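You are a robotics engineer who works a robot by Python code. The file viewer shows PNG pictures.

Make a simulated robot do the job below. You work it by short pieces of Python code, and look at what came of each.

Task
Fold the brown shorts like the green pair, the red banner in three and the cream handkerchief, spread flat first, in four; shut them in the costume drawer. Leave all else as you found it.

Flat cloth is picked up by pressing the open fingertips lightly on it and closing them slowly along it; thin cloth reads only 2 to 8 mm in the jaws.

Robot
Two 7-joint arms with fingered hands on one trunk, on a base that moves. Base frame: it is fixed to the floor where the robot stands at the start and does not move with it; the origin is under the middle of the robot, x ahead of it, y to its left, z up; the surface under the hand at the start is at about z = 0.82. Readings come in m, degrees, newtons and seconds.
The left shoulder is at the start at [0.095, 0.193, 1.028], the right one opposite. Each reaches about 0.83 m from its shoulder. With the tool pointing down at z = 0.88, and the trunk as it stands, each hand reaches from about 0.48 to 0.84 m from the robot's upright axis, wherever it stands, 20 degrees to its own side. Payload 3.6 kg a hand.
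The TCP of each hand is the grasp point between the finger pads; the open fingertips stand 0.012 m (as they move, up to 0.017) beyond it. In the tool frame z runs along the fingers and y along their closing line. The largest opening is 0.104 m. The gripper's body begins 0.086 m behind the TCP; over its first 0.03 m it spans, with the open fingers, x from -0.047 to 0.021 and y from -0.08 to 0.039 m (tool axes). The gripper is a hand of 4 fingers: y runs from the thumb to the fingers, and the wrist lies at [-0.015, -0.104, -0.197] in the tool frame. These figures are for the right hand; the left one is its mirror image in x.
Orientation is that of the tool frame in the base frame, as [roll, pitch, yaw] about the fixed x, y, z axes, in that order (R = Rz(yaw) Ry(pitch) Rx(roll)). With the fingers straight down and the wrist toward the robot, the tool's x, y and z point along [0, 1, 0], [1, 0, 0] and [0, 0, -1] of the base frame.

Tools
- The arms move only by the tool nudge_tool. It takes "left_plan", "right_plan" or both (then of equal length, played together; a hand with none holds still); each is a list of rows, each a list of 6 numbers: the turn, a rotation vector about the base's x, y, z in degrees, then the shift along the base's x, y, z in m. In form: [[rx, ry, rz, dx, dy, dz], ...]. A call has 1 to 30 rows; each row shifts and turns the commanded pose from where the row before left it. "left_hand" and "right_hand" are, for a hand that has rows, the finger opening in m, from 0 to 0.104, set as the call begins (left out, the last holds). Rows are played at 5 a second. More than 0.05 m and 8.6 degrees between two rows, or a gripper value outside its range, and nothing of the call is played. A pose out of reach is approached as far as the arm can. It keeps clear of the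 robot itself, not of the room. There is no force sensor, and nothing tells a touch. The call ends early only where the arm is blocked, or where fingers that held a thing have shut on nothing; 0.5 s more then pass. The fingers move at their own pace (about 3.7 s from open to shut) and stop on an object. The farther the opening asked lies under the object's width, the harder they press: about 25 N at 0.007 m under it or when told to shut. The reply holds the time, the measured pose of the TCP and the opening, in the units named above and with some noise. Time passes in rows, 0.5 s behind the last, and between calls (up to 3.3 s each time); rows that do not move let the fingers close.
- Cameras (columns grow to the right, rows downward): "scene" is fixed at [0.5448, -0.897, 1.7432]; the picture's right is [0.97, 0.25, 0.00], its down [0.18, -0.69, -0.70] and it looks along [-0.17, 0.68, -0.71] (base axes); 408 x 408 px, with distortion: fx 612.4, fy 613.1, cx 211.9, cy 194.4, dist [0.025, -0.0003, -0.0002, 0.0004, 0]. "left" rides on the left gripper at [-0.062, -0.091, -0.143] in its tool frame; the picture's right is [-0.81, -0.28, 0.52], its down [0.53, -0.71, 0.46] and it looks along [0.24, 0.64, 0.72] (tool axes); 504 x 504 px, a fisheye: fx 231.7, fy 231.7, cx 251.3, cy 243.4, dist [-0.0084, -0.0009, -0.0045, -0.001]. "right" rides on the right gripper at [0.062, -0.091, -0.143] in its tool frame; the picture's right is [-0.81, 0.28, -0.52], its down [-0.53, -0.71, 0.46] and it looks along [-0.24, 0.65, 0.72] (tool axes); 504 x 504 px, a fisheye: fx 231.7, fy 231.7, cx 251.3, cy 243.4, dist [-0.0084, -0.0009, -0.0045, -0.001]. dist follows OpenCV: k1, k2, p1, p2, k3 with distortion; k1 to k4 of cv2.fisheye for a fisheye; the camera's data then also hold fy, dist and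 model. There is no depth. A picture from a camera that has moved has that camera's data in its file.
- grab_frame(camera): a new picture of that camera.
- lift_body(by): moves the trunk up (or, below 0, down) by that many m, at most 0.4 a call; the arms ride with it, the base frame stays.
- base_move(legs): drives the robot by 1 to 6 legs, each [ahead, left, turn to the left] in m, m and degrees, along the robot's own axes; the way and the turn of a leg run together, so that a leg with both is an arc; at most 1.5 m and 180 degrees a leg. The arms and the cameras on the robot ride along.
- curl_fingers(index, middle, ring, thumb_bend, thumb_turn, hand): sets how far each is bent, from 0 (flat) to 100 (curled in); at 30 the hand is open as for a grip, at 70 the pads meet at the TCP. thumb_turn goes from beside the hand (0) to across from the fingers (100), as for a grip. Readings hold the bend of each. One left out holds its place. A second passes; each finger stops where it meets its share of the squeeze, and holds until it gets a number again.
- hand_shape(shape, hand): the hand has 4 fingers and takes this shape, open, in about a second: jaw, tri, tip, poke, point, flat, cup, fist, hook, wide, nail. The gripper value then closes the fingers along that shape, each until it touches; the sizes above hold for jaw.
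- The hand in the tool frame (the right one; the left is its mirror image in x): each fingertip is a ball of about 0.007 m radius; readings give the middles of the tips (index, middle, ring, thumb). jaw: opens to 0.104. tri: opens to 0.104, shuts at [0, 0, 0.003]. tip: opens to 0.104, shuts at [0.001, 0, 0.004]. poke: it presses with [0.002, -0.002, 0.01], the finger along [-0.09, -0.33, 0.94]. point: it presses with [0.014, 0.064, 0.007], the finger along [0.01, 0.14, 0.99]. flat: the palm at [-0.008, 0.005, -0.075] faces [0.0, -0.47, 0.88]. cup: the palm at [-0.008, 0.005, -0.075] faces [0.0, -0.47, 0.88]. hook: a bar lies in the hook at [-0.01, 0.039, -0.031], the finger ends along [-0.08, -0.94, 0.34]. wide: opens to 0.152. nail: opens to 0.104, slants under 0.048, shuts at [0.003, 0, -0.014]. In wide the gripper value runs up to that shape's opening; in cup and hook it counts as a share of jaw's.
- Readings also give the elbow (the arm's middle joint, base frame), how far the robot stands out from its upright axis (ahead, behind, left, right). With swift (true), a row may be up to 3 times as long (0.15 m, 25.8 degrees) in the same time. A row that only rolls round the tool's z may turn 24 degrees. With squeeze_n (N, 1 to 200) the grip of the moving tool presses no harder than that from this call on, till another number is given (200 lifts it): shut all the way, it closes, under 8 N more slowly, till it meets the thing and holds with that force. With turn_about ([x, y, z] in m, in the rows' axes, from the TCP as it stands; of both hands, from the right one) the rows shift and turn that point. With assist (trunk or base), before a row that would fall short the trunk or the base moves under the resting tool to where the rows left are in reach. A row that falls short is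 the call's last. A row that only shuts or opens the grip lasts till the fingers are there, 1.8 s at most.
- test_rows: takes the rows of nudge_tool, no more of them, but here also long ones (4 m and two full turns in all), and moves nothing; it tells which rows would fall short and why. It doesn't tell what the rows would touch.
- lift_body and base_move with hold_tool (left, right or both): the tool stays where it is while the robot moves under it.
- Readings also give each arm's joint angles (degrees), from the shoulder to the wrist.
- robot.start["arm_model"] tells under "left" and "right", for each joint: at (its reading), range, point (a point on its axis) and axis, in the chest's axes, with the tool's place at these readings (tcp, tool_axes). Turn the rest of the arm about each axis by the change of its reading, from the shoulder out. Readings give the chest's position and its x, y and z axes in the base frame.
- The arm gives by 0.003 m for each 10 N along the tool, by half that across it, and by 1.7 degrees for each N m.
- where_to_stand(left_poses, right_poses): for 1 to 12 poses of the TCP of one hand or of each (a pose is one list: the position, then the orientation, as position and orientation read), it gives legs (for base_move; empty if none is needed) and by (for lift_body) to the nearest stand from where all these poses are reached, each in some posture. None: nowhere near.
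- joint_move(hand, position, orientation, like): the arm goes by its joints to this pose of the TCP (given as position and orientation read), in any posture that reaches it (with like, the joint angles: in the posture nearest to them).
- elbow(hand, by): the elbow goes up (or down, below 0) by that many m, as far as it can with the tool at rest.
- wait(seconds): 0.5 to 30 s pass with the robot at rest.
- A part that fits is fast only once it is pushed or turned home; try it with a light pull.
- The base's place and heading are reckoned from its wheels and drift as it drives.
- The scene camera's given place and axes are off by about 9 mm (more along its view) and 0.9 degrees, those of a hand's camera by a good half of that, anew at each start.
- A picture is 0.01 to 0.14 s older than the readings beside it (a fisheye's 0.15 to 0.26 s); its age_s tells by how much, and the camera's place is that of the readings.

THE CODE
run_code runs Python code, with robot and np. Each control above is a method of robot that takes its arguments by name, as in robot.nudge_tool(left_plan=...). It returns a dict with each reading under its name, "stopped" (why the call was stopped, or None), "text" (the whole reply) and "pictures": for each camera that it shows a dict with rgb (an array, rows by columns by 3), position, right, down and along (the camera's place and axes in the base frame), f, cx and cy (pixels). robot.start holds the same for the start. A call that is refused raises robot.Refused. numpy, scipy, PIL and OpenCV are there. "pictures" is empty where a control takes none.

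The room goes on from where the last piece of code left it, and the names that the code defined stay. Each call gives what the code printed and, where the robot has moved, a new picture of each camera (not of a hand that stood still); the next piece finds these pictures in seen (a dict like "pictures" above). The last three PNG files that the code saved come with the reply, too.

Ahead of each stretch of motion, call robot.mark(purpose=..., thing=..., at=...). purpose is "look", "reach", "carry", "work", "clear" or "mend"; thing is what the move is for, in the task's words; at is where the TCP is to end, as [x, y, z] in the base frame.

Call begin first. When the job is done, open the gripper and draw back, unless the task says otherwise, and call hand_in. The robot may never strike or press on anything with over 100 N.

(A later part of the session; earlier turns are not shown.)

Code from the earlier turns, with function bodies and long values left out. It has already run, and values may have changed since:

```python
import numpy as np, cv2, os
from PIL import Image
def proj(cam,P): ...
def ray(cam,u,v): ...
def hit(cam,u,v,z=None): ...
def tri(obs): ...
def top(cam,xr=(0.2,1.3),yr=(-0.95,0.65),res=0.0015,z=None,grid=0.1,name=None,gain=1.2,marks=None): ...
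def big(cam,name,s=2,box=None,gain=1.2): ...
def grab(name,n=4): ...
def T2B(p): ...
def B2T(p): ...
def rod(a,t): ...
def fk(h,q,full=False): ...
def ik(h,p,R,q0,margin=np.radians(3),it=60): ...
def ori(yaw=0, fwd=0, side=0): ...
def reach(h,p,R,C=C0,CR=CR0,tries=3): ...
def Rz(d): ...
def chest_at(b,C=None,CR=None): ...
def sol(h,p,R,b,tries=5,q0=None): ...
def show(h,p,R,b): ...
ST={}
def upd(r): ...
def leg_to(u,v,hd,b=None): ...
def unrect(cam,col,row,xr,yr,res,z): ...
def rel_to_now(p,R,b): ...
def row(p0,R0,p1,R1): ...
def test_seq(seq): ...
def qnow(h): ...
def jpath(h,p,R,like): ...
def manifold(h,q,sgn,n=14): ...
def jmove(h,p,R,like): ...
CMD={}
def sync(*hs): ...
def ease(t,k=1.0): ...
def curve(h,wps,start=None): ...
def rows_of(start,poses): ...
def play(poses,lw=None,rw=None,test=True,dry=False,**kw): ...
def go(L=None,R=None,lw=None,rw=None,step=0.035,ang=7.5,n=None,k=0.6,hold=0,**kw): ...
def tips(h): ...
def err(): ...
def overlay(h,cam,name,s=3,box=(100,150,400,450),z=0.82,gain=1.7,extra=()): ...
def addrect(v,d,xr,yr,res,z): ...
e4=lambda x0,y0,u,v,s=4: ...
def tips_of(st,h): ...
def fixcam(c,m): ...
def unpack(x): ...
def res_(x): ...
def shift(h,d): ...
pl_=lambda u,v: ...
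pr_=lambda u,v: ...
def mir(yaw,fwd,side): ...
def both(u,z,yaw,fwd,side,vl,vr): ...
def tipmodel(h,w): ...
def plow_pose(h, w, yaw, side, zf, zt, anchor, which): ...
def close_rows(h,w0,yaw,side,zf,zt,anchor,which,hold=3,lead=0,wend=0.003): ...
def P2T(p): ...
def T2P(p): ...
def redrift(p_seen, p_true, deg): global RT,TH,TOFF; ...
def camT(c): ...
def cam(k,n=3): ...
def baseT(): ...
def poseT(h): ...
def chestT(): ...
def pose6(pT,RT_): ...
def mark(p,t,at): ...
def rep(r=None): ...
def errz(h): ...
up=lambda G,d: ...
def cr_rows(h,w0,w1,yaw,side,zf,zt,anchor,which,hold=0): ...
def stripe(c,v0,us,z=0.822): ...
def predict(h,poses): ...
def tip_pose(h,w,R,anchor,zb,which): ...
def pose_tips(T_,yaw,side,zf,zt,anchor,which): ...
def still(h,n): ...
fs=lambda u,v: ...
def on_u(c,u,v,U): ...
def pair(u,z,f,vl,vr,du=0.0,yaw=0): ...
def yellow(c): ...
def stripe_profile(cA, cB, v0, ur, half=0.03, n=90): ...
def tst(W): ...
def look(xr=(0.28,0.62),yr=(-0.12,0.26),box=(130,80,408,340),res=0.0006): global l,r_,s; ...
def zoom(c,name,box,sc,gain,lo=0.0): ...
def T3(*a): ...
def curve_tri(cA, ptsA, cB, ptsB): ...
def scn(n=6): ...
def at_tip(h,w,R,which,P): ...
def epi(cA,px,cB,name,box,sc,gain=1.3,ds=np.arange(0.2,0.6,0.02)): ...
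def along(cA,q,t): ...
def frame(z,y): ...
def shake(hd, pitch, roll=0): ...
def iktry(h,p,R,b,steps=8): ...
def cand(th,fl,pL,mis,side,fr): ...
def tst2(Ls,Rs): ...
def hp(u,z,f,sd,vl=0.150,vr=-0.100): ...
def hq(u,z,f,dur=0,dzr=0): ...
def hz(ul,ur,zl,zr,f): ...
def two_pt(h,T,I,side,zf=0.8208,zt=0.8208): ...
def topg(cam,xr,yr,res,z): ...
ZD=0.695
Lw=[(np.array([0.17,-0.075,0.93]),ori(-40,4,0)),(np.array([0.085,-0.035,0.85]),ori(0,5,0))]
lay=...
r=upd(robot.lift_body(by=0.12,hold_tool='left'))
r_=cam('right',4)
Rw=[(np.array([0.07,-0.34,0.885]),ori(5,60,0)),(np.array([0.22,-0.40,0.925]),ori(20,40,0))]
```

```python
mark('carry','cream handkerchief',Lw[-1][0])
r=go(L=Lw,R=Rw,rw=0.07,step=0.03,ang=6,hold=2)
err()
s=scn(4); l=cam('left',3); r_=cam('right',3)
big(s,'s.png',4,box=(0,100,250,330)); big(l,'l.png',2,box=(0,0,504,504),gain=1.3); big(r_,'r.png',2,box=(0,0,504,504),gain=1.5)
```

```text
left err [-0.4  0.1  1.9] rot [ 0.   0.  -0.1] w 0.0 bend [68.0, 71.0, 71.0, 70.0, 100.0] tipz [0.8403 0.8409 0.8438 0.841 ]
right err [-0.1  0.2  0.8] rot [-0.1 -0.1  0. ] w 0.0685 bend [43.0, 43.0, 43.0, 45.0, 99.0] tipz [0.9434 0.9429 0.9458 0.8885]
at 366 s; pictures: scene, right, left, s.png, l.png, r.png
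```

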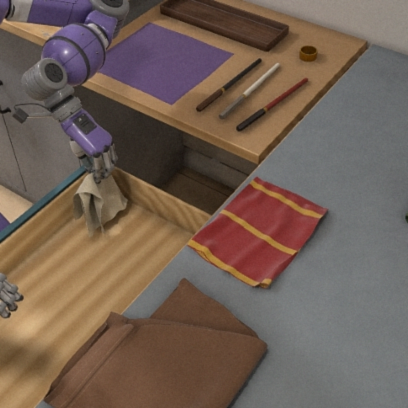

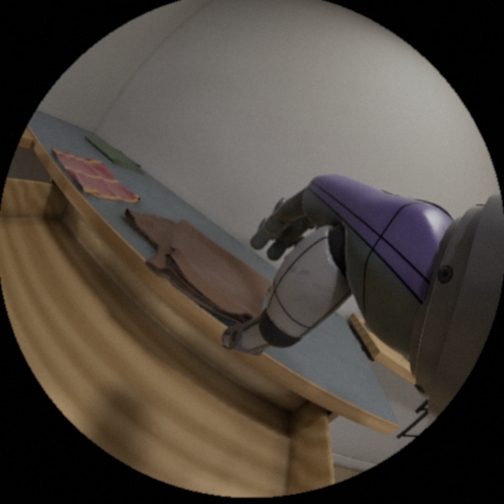

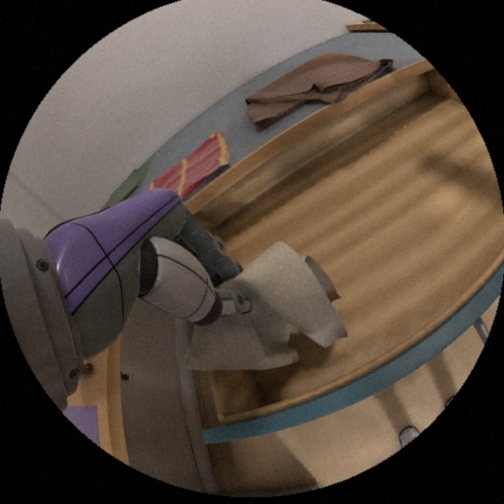

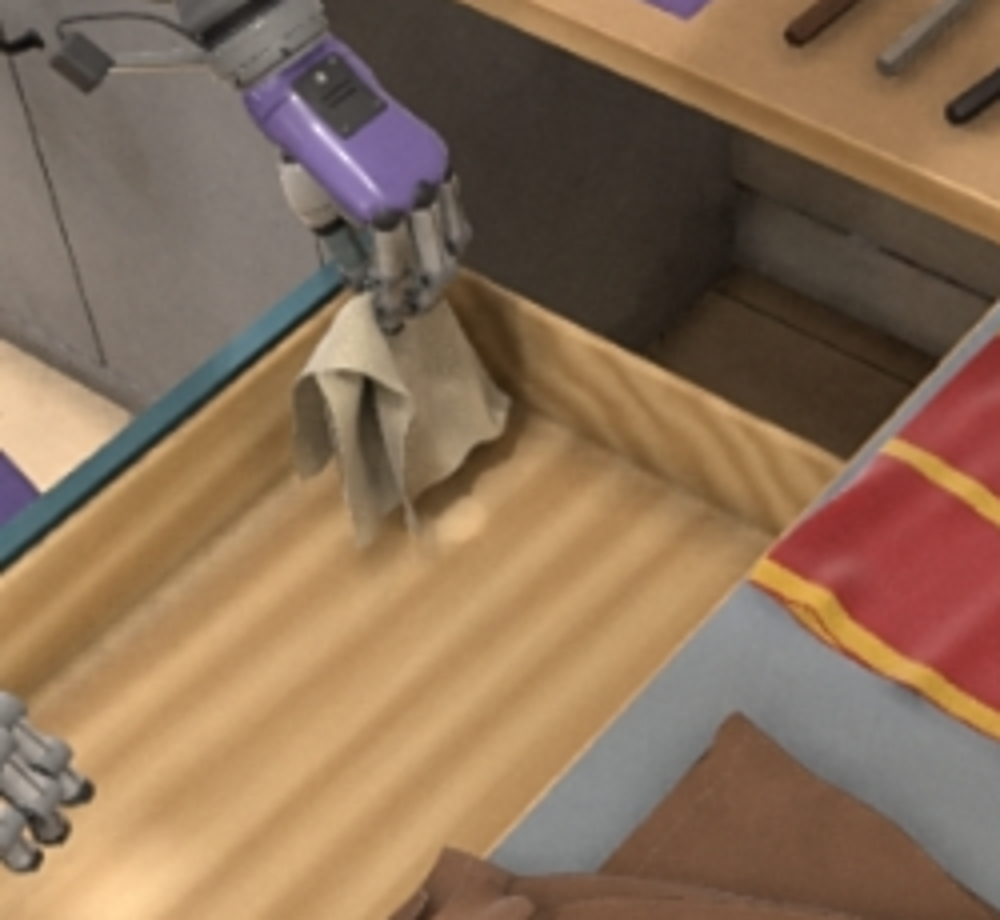

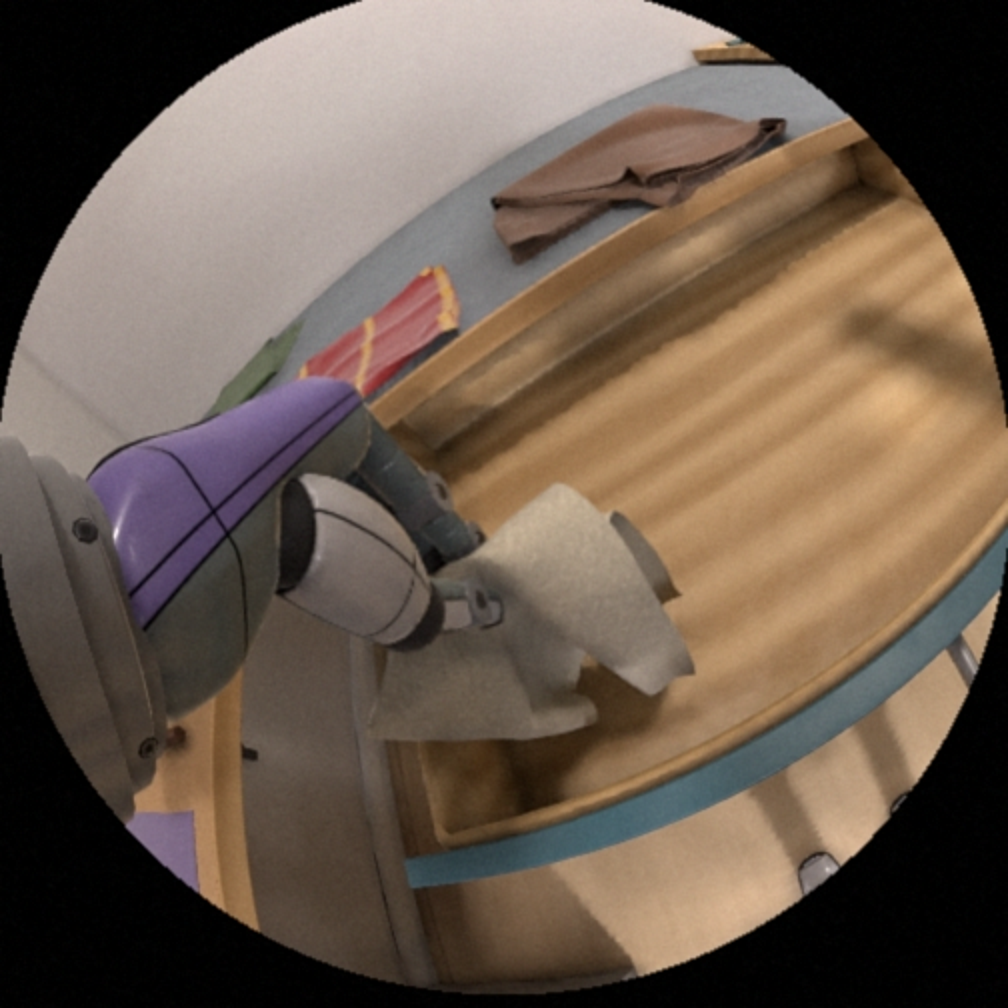

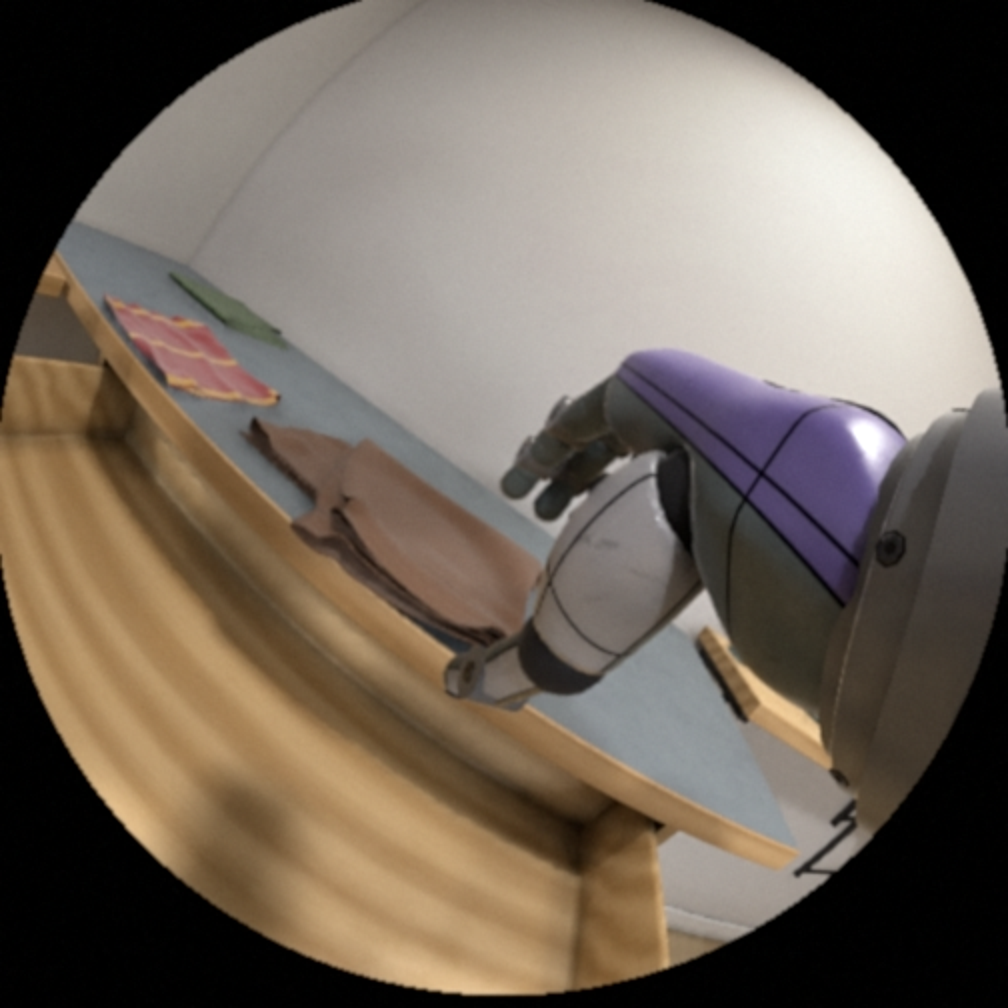

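```python
W=[(np.array([0.10,-0.037,0.822]),ori(0,2,0)),(np.array([0.14,-0.04,0.792]),ori(0,-3,0)),(np.array([0.185,-0.04,0.755]),ori(0,-10,0))]
mark('carry','cream handkerchief',W[-1][0])
r=go(L=W,step=0.014,hold=1)
s=scn(4); l=cam('left',3); r_=cam('right',3)
big(s,'s.png',6,box=(50,140,220,300)); big(l,'l.png',3,box=(100,150,450,480),gain=1.3); big(r_,'r.png',4,box=(0,100,200,320),gain=1.5)
```

```text
at 369 s; pictures: scene, left, s.png, l.png, r.png
```

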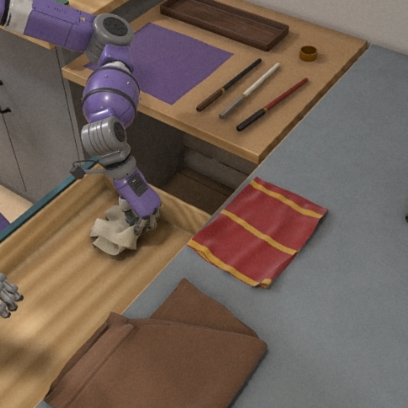

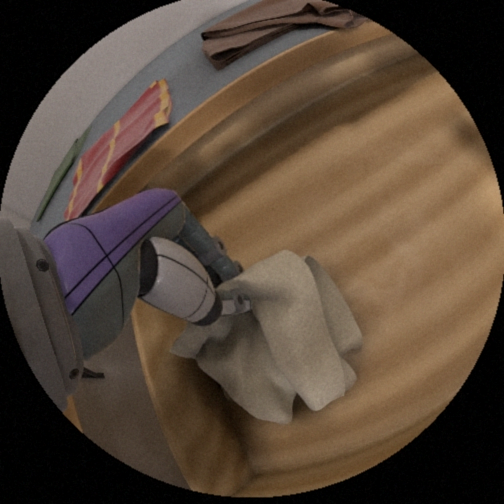

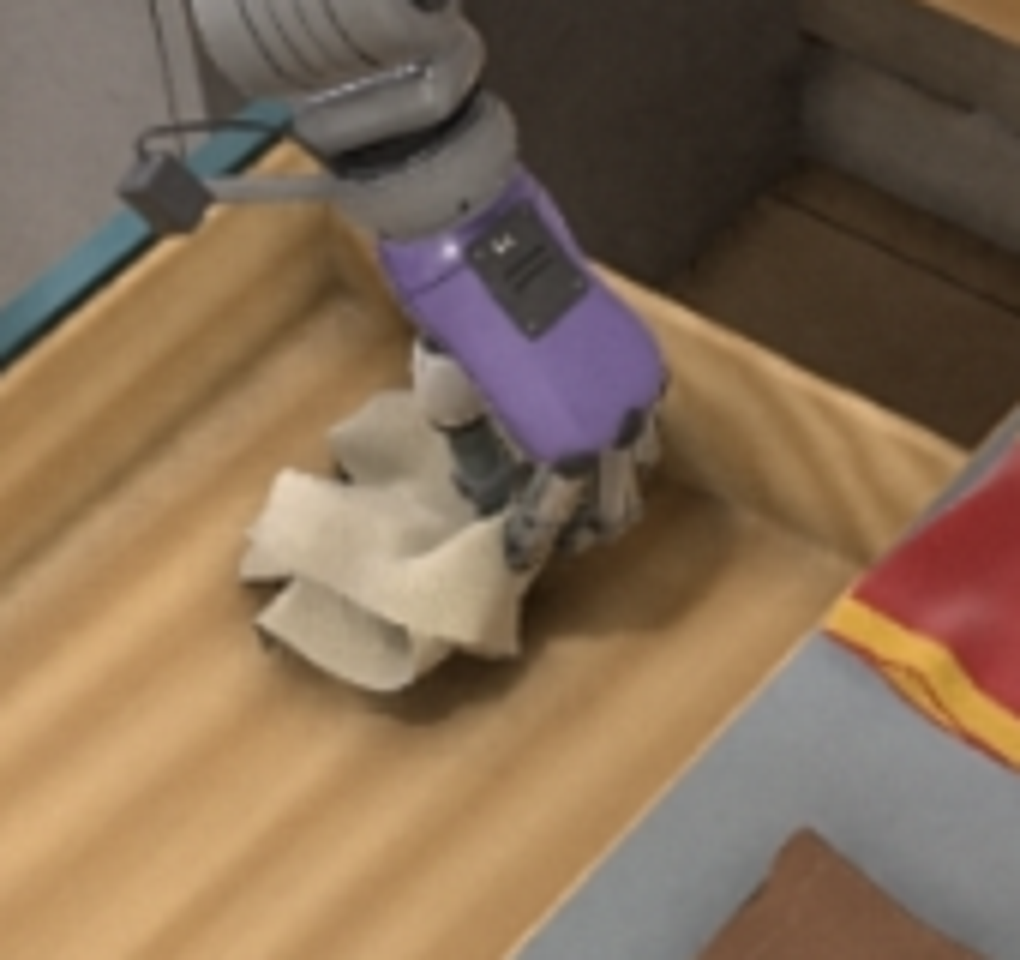

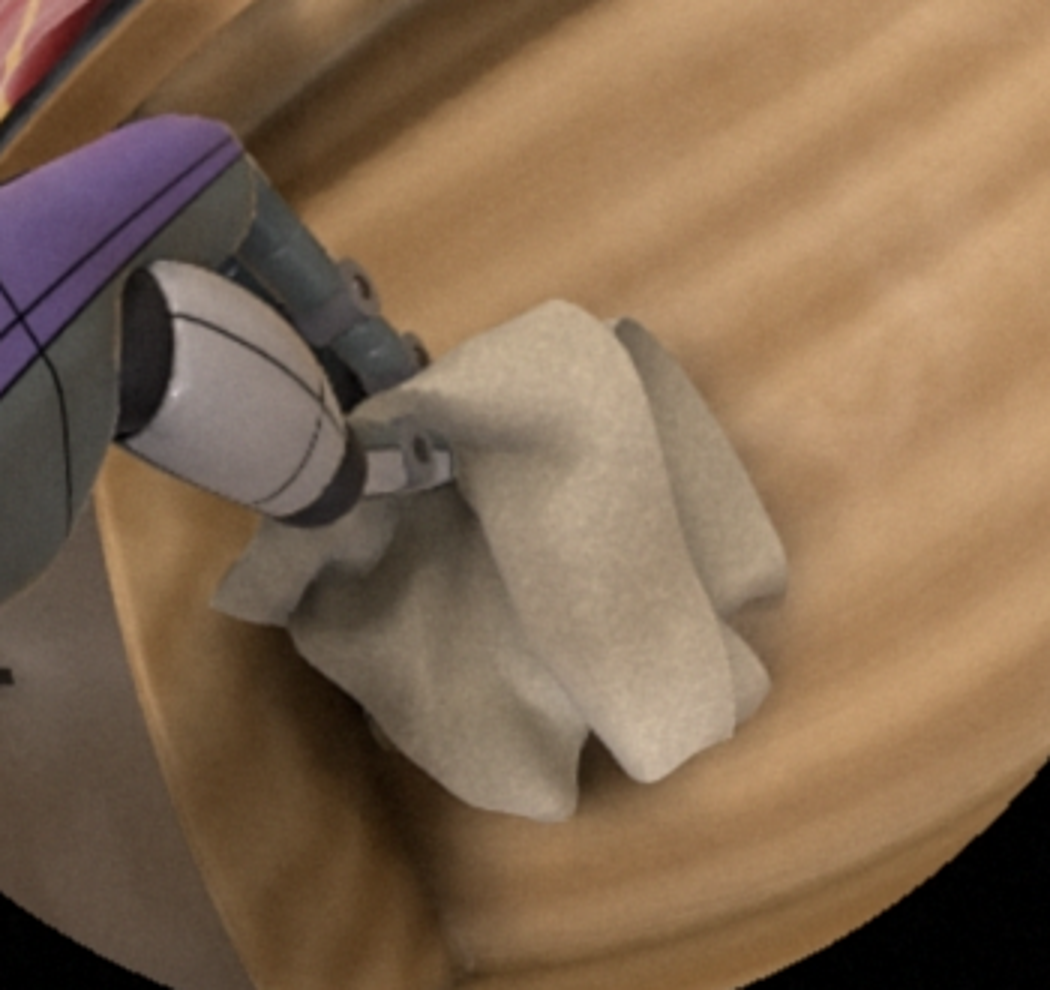

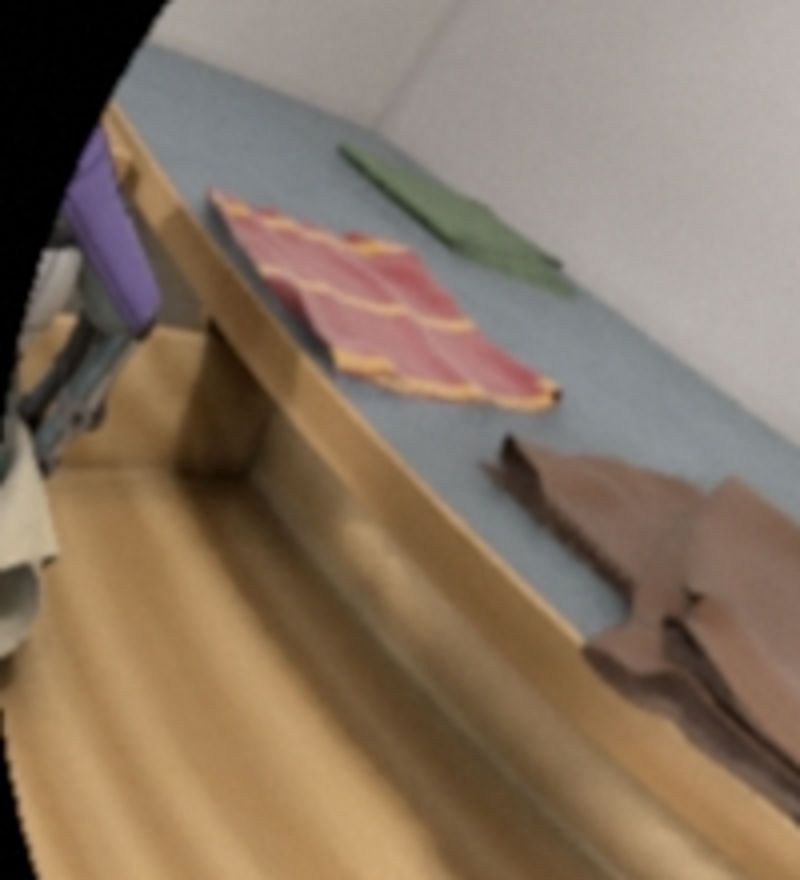

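```python
W=[(np.array([0.22,-0.04,0.728]),ori(0,-12,0)),(np.array([0.248,-0.04,0.714]),ori(0,-12,0))]
mark('carry','cream handkerchief',W[-1][0])
r=go(L=W,step=0.012,hold=1); err()
s=scn(4); l=cam('left',3); r_=cam('right',3)
big(s,'s.png',6,box=(70,150,240,310)); big(l,'l.png',3,box=(100,150,450,480),gain=1.3); big(r_,'r.png',4,box=(0,100,200,320),gain=1.5)
```

```text
left err [ 0.  -0.4  2.1] rot [ 0.1 -0.1 -0.2] w 0.0 bend [68.0, 71.0, 71.0, 70.0, 100.0] tipz [0.7032 0.704  0.708  0.7077]
right err [-0.3  0.3  0.9] rot [-0.1 -0.1  0. ] w 0.0685 bend [43.0, 43.0, 43.0, 45.0, 99.0] tipz [0.9435 0.943  0.9459 0.8886]
at 372 s; pictures: scene, left, s.png, l.png, r.png
```

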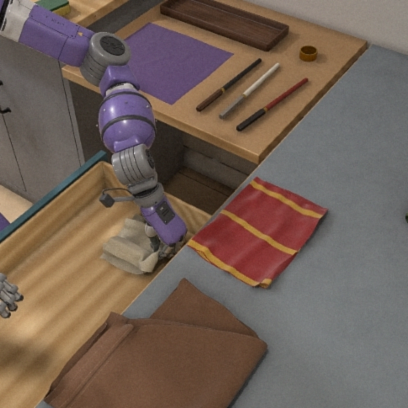

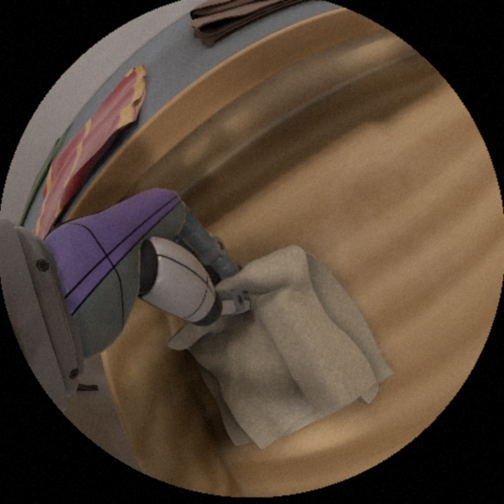

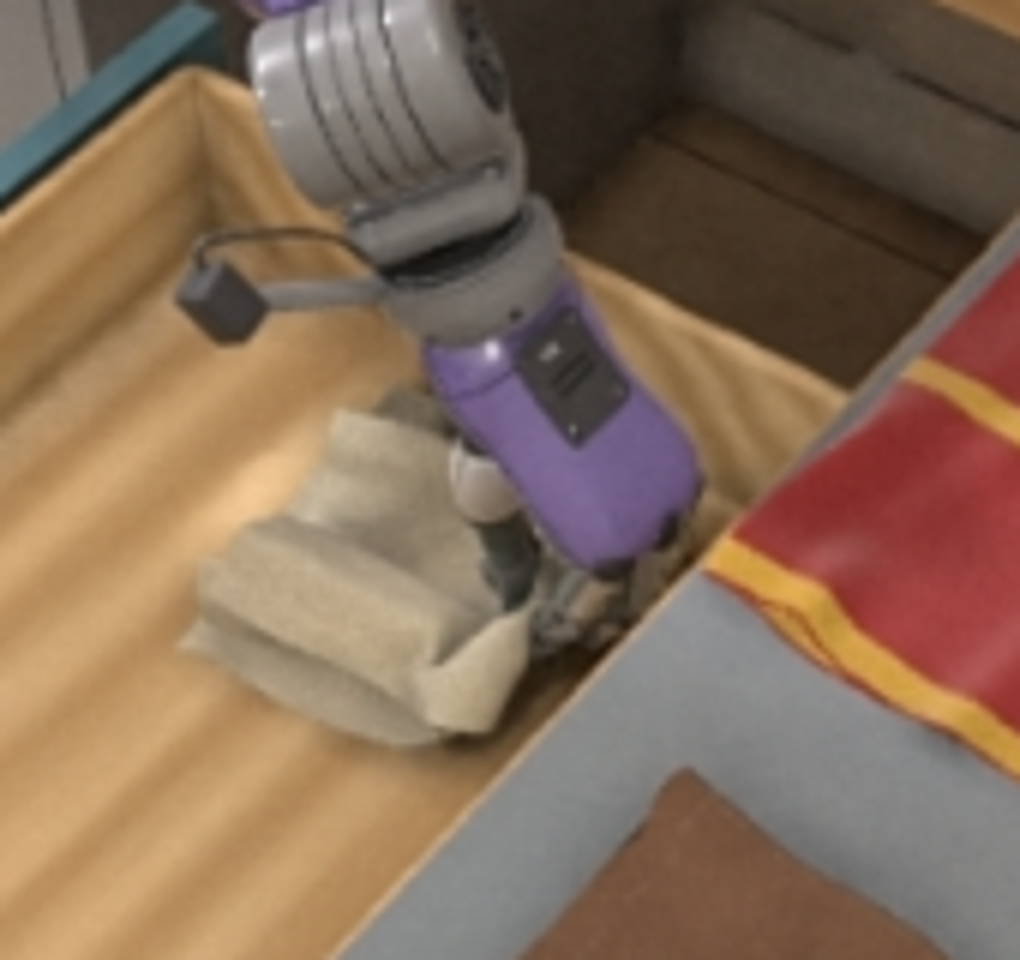

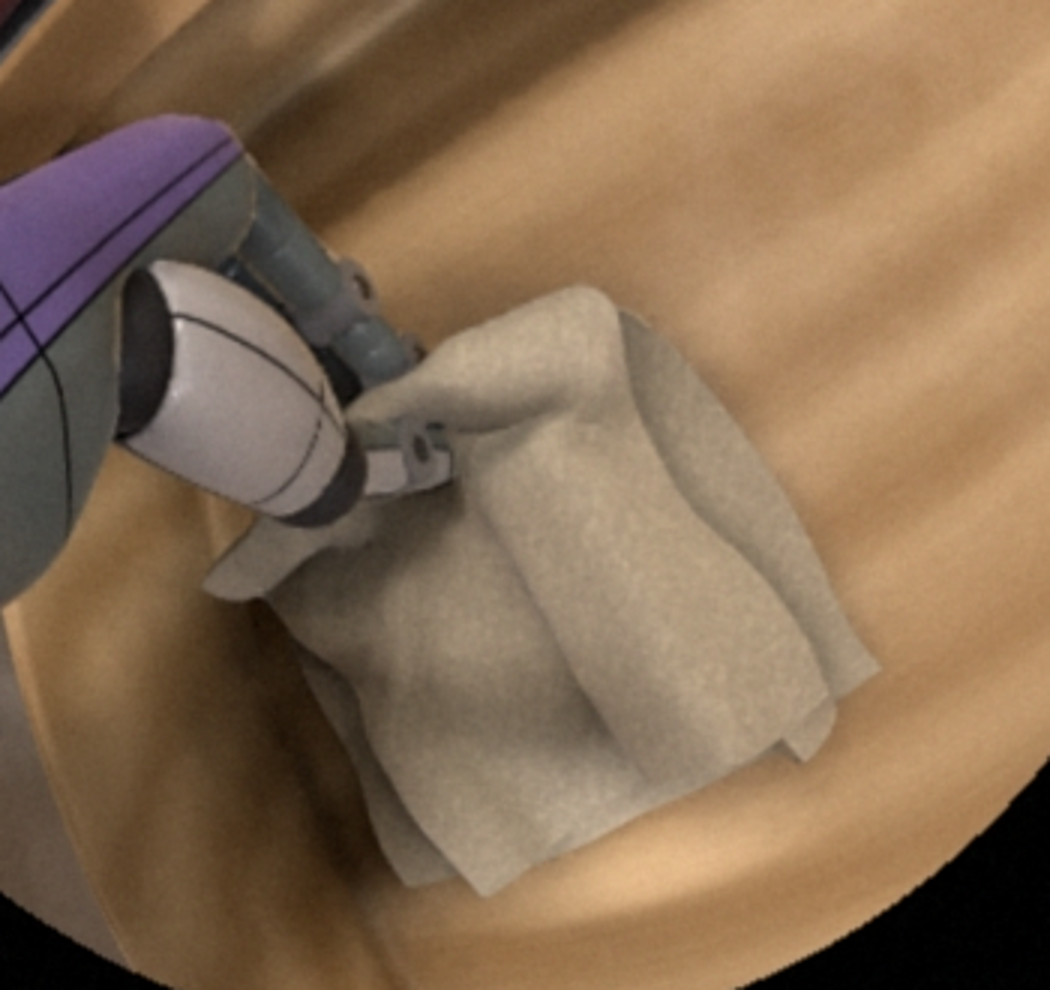

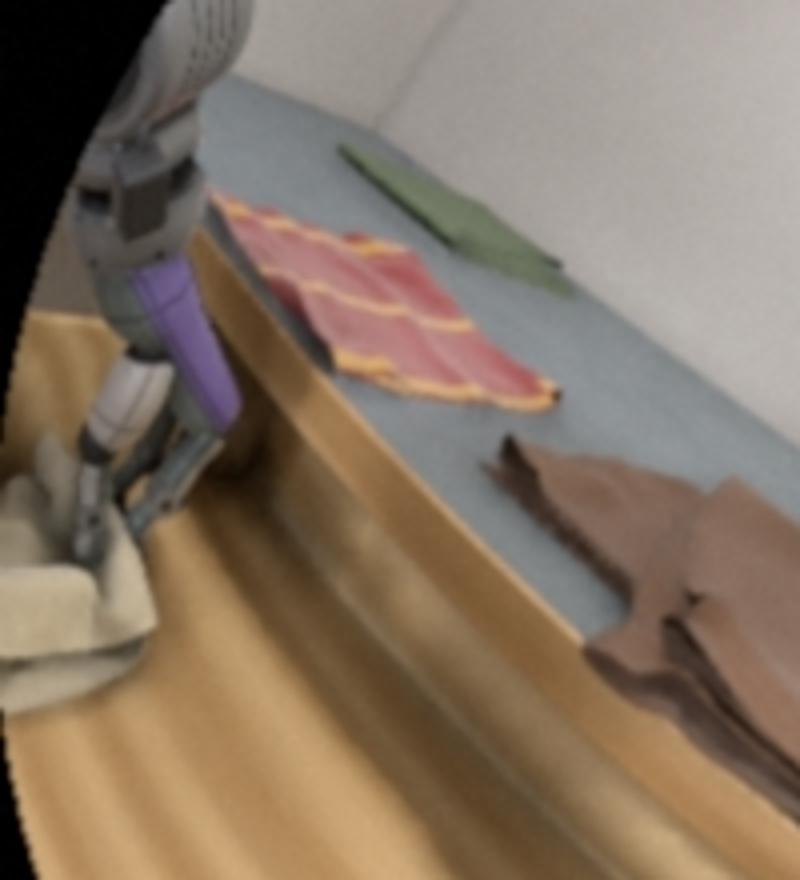

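```python
t0=tips('left')[3].copy(); print(t0)
N=10; ps=[]
for i in range(N):
    f=(i+1)/N; w=min(0.04,0.0056*(i+1))
    R=ori(0,-12+36*f,0)
    ps.append(at_tip('left',w,R,3,[t0[0]+0.033*f,t0[1],0.7125]))
pe,Re=ps[-1]
for p,R in ps[::3]+[ps[-1]]:
    print(np.round(p,3),np.round(p+R@np.array([0,0.04,-0.08]),3),np.round(p+R@np.array([0,0.052,-0.04]),3))
ps+= [(pe+np.array([-0.004,0,0.012]),Re),(pe+np.array([-0.014,0,0.03]),Re),(pe+np.array([-0.03,0,0.05]),Re),(pe+np.array([-0.05,0,0.06]),Re)]
mark('clear','cream handkerchief',ps[-1][0])
r=play({'left':ps},lw=0.04); err()
s=scn(4); l=cam('left',3); r_=cam('right',3)
big(s,'s.png',6,box=(70,150,240,310)); big(l,'l.png',3,box=(100,150,450,480),gain=1.3); big(r_,'r.png',4,box=(0,100,200,320),gain=1.5)
```

```text
[ 0.23925032 -0.03983438  0.71468114]
[ 0.254 -0.04   0.714] [ 0.305 -0.04   0.787] [ 0.311 -0.04   0.746]
[ 0.272 -0.04   0.716] [ 0.308 -0.04   0.798] [ 0.322 -0.04   0.758]
[ 0.289 -0.04   0.722] [ 0.309 -0.04   0.809] [ 0.33  -0.04   0.773]
[ 0.297 -0.04   0.727] [ 0.301 -0.04   0.816] [ 0.328 -0.04   0.784]
[ 0.297 -0.04   0.727] [ 0.301 -0.04   0.816] [ 0.328 -0.04   0.784]
left err [-0.2  0.1  1.5] rot [-0.  -0.  -0.2] w 0.0387 bend [54.0, 54.0, 55.0, 55.0, 100.0] tipz [0.7884 0.7886 0.7928 0.7667]
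right err [-0.4  0.2  0.8] rot [-0.1 -0.1 -0.1] w 0.0685 bend [43.0, 43.0, 43.0, 45.0, 99.0] tipz [0.9434 0.9429 0.9458 0.8885]
at 375 s; pictures: scene, left, s.png, l.png, r.png
```

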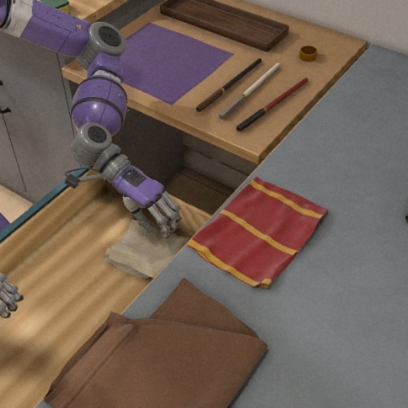

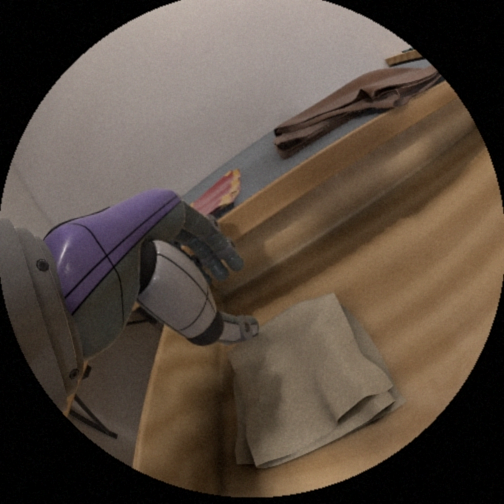

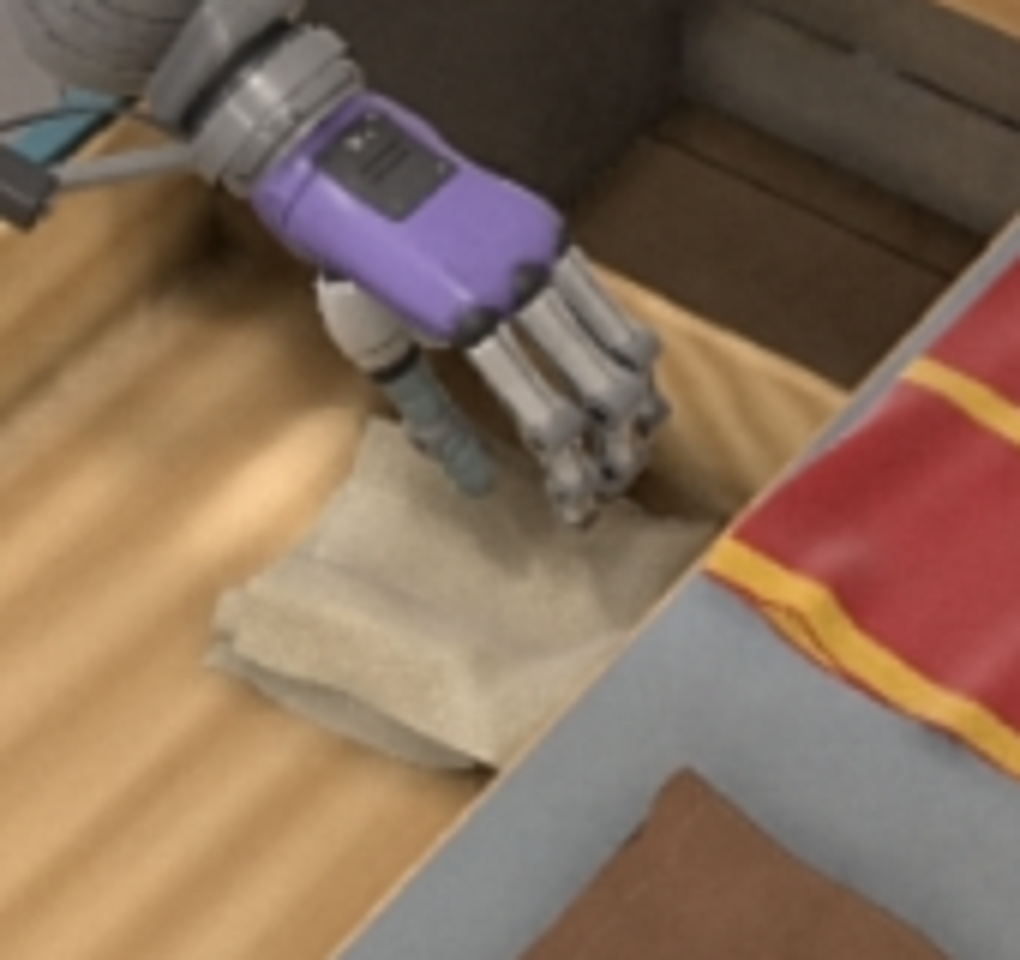

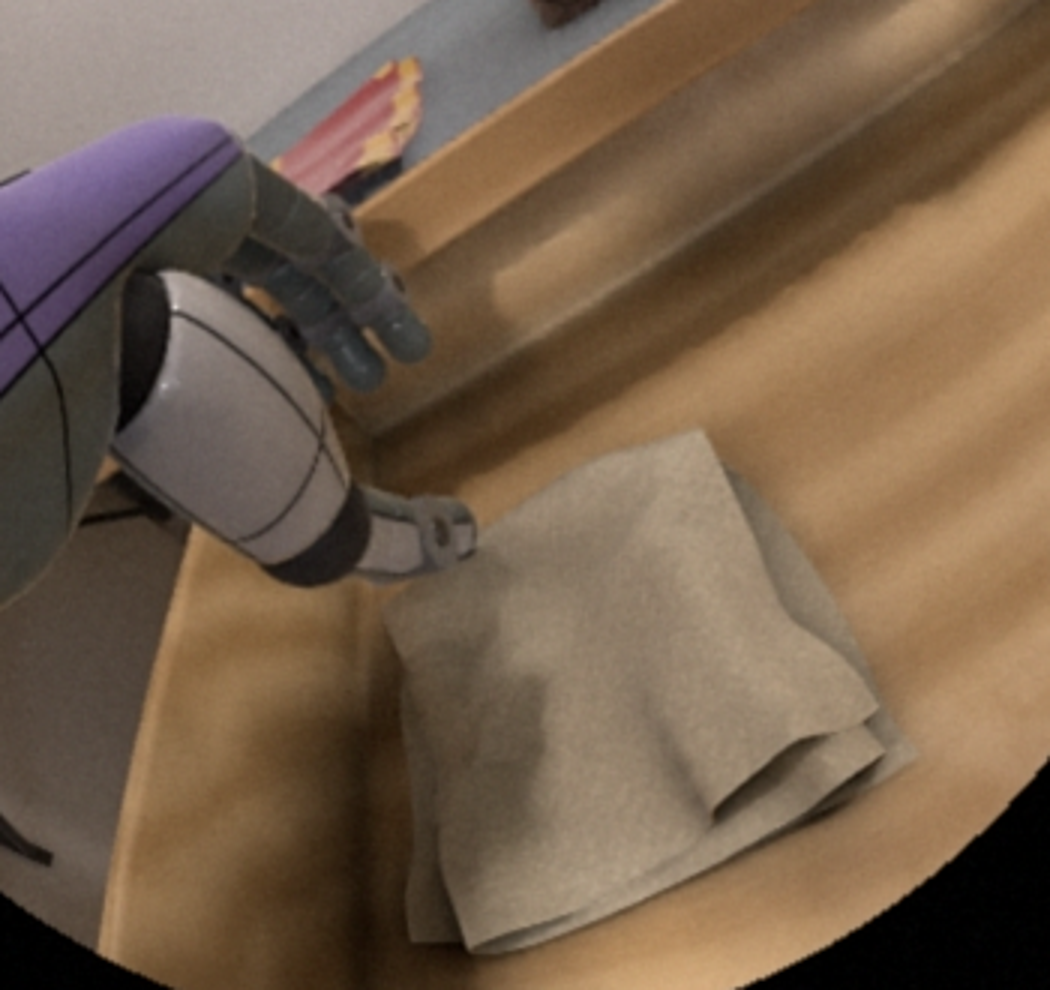

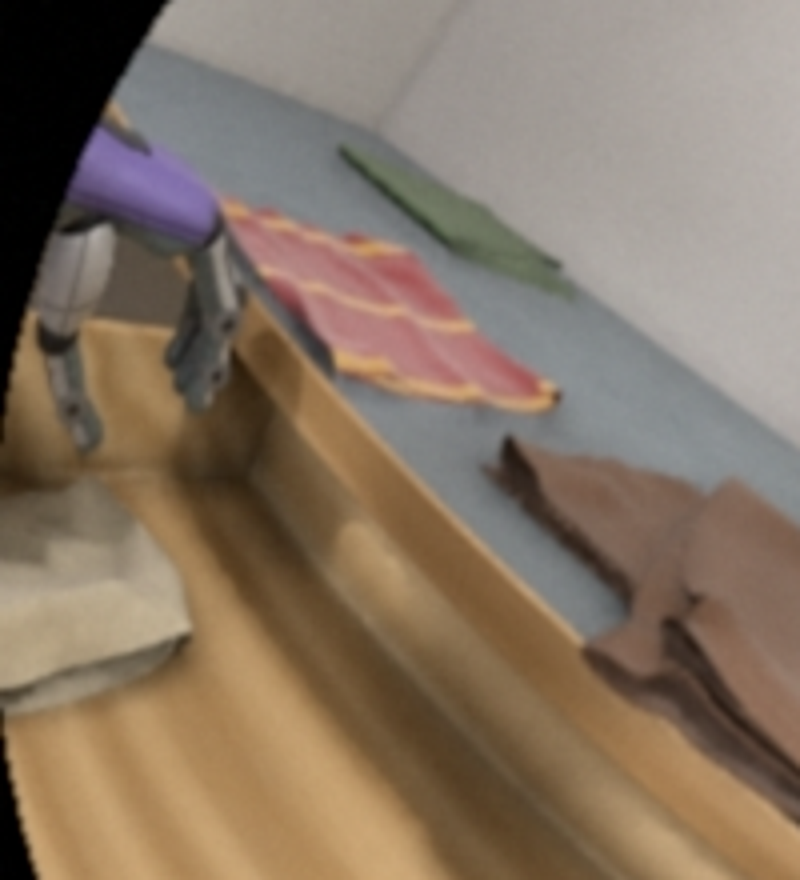

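```python
l=cam('left',6); s=scn(6)
a=top(l,(0.08,0.40),(-0.18,0.10),0.0004,z=0.70,gain=1.6,grid=0.05); b=top(s,(0.08,0.40),(-0.18,0.10),0.0004,z=0.70,gain=1.1,grid=0.05)
I=Image.new('RGB',(a.width*2,a.height)); I.paste(a,(0,0)); I.paste(b,(a.width,0)); I.save('t2.png')
zoom(l,'a.png',(220,280,420,480),5,1.8,20)
zoom(s,'b.png',(95,210,200,290),10,1.3,20)
```

```text
at 375 s; pictures: t2.png, a.png, b.png
```

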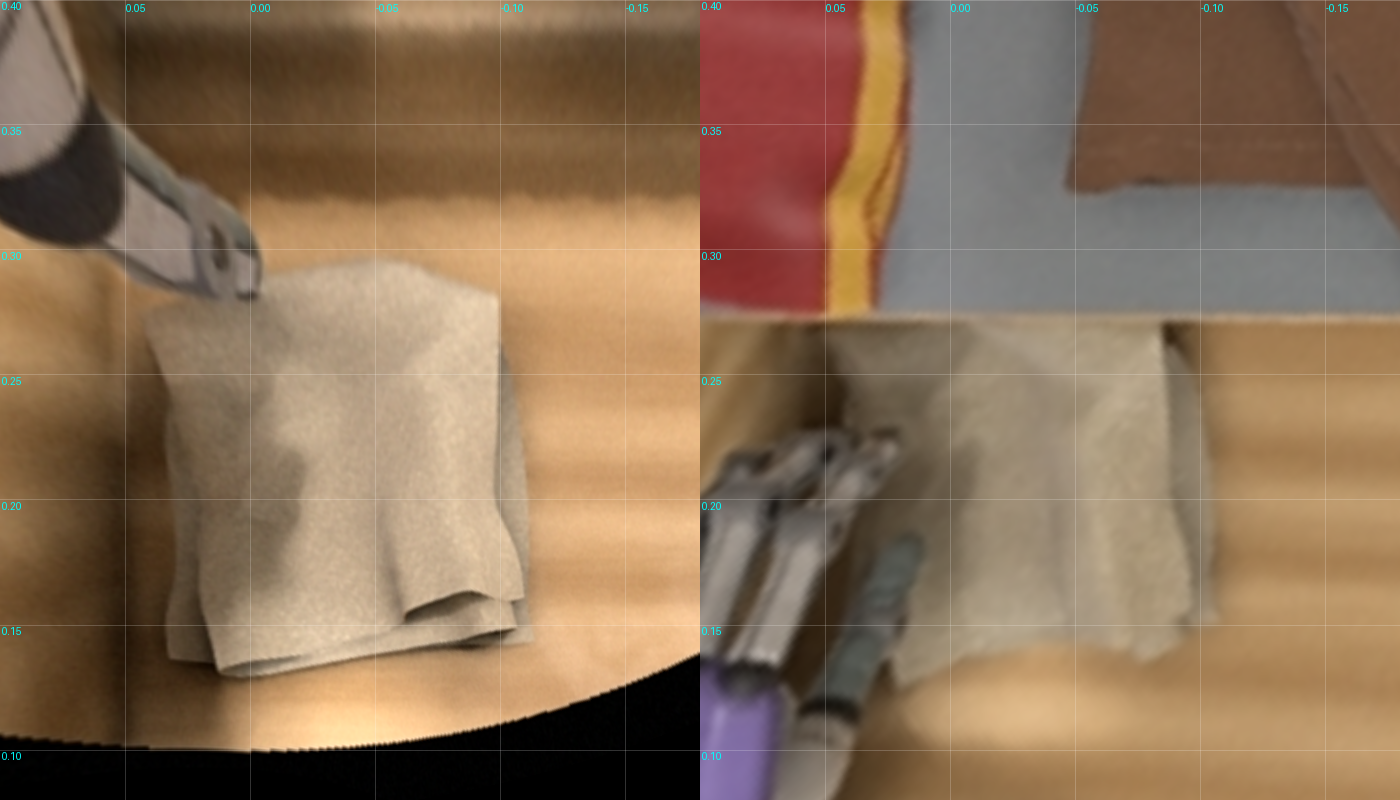

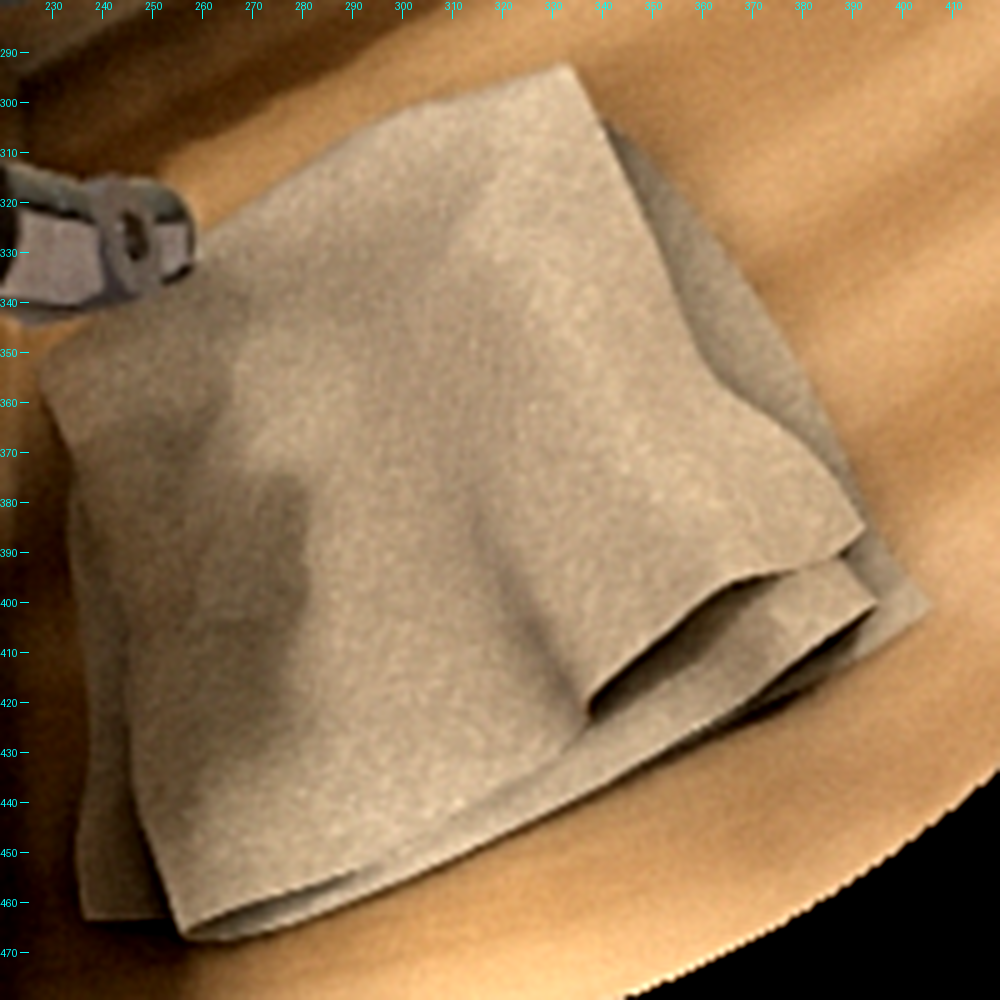

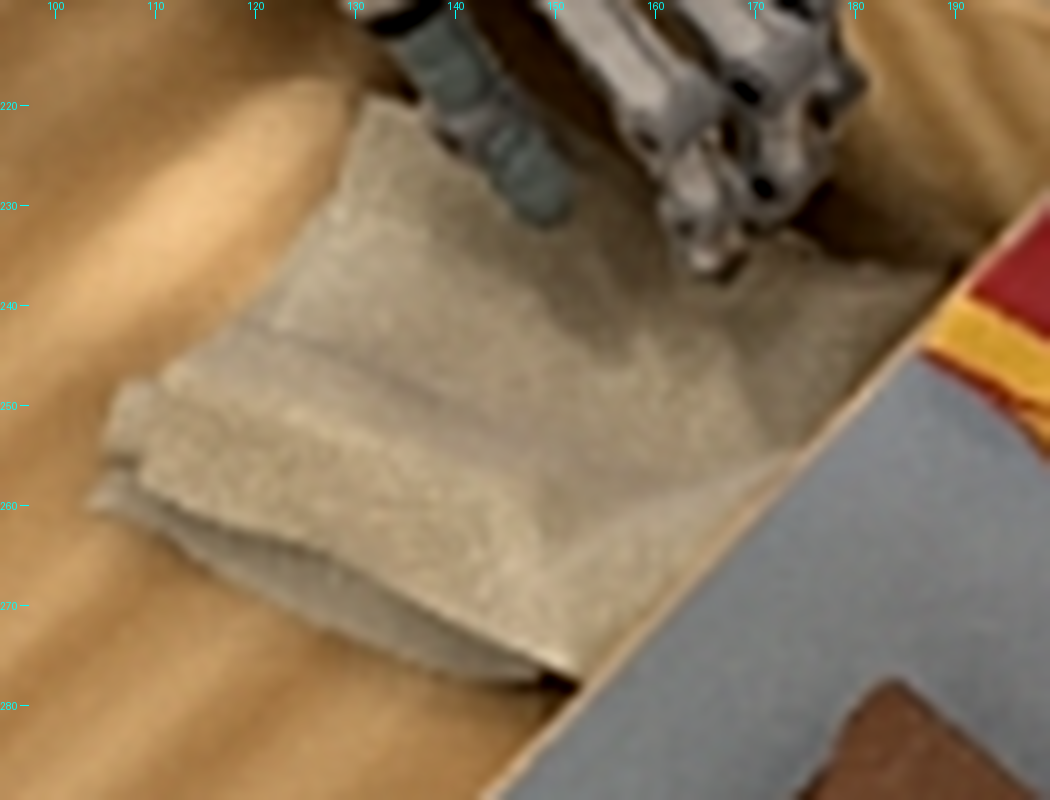

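```python
for nm,a,b in [('top NR',(392,385),(108,256)),('2nd NR',(395,400),(105,255)),('bottom NR',(406,400),(103,260)),('NL top',(256,467),(131,219)),('far R',(333,293),(153,277)),('hump',(363,397),(112,246)),('hump l',(338,420),(116,242))]:
    P,e=T3((l,*a),(s,*b)); print(nm,np.round(P,3),np.round(e,4))
r_=cam('right',4); zoom(r_,'a.png',(0,200,80,300),10,1.8,20)
```

```text
top NR [ 0.16  -0.105  0.714] [0.0048 0.0048]
2nd NR [ 0.149 -0.103  0.709] [0.0043 0.0043]
bottom NR [ 0.148 -0.11   0.697] [0.0045 0.0045]
NL top [0.13  0.012 0.707] [0.0033 0.0033]
far R [ 0.274 -0.094  0.71 ] [0.0057 0.0057]
hump [ 0.158 -0.086  0.726] [0.0041 0.0041]
hump l [ 0.151 -0.064  0.716] [0.0025 0.0025]
at 375 s; pictures: a.png
```

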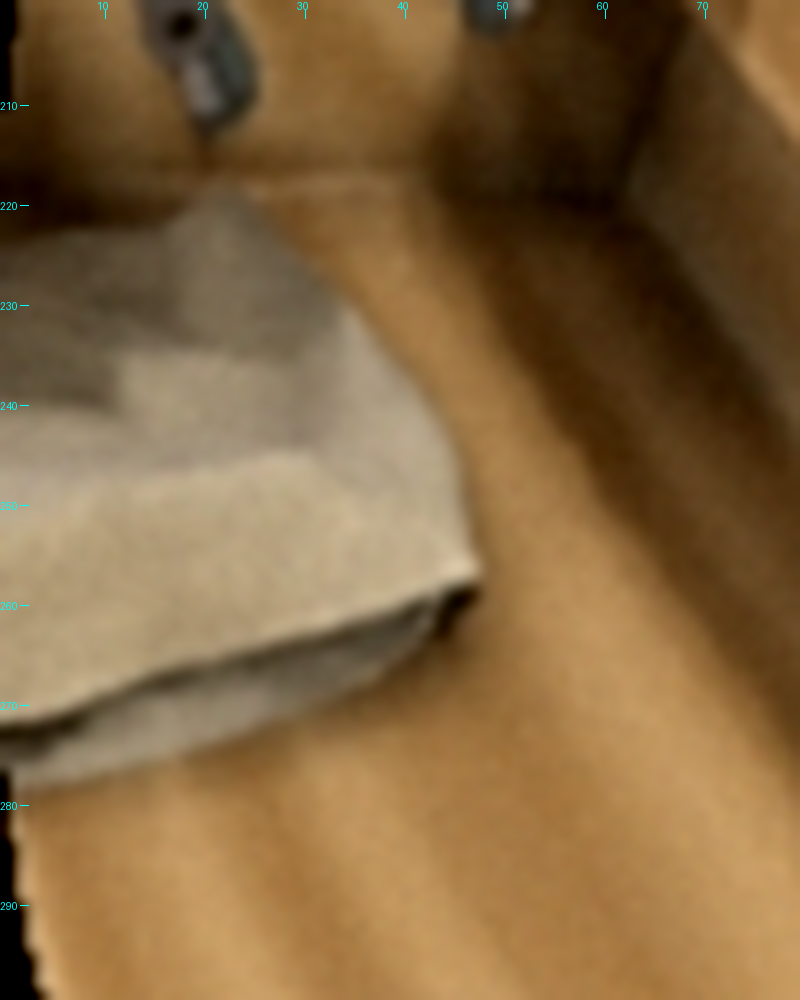

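```python
R0=ori(0,3,0)
W=[(np.array([0.20,-0.035,0.75]),ori(0,10,0)),(np.array([0.183,-0.04,0.7165]),R0)]
mark('work','cream handkerchief',[0.18,-0.105,0.714])
r=go(L=W,lw=0.0,step=0.012,n=8); print(errz('left'),np.round(tips('left'),4))
W=[(np.array([0.181,-0.06,0.7135]),R0),(np.array([0.18,-0.085,0.7125]),R0),(np.array([0.18,-0.108,0.713]),R0),(np.array([0.19,-0.115,0.73]),R0),(np.array([0.225,-0.075,0.755]),ori(0,14,0)),(np.array([0.25,-0.04,0.745]),ori(0,22,0))]
r=go(L=W,step=0.012,hold=1); err()
l=cam('left',5); s=scn(5)
zoom(l,'a.png',(190,230,440,490),4,1.8,20)
zoom(s,'b.png',(95,210,200,290),10,1.3,20)
```

```text
0.0018000000000000238 [[ 0.1904 -0.0461  0.7143]
 [ 0.1871 -0.029   0.7151]
 [ 0.1883 -0.013   0.7186]
 [ 0.1807 -0.0406  0.7157]]
left err [ 0.4 -0.4  2.3] rot [-0.  -0.1 -0.1] w 0.0 bend [70.0, 71.0, 71.0, 73.0, 100.0] tipz [0.74   0.7385 0.7422 0.7384]
right err [-0.3  0.2  1.1] rot [-0.1 -0.1 -0.1] w 0.0685 bend [43.0, 43.0, 43.0, 45.0, 99.0] tipz [0.9437 0.9432 0.9461 0.8888]
at 383 s; pictures: scene, left, a.png, b.png
```

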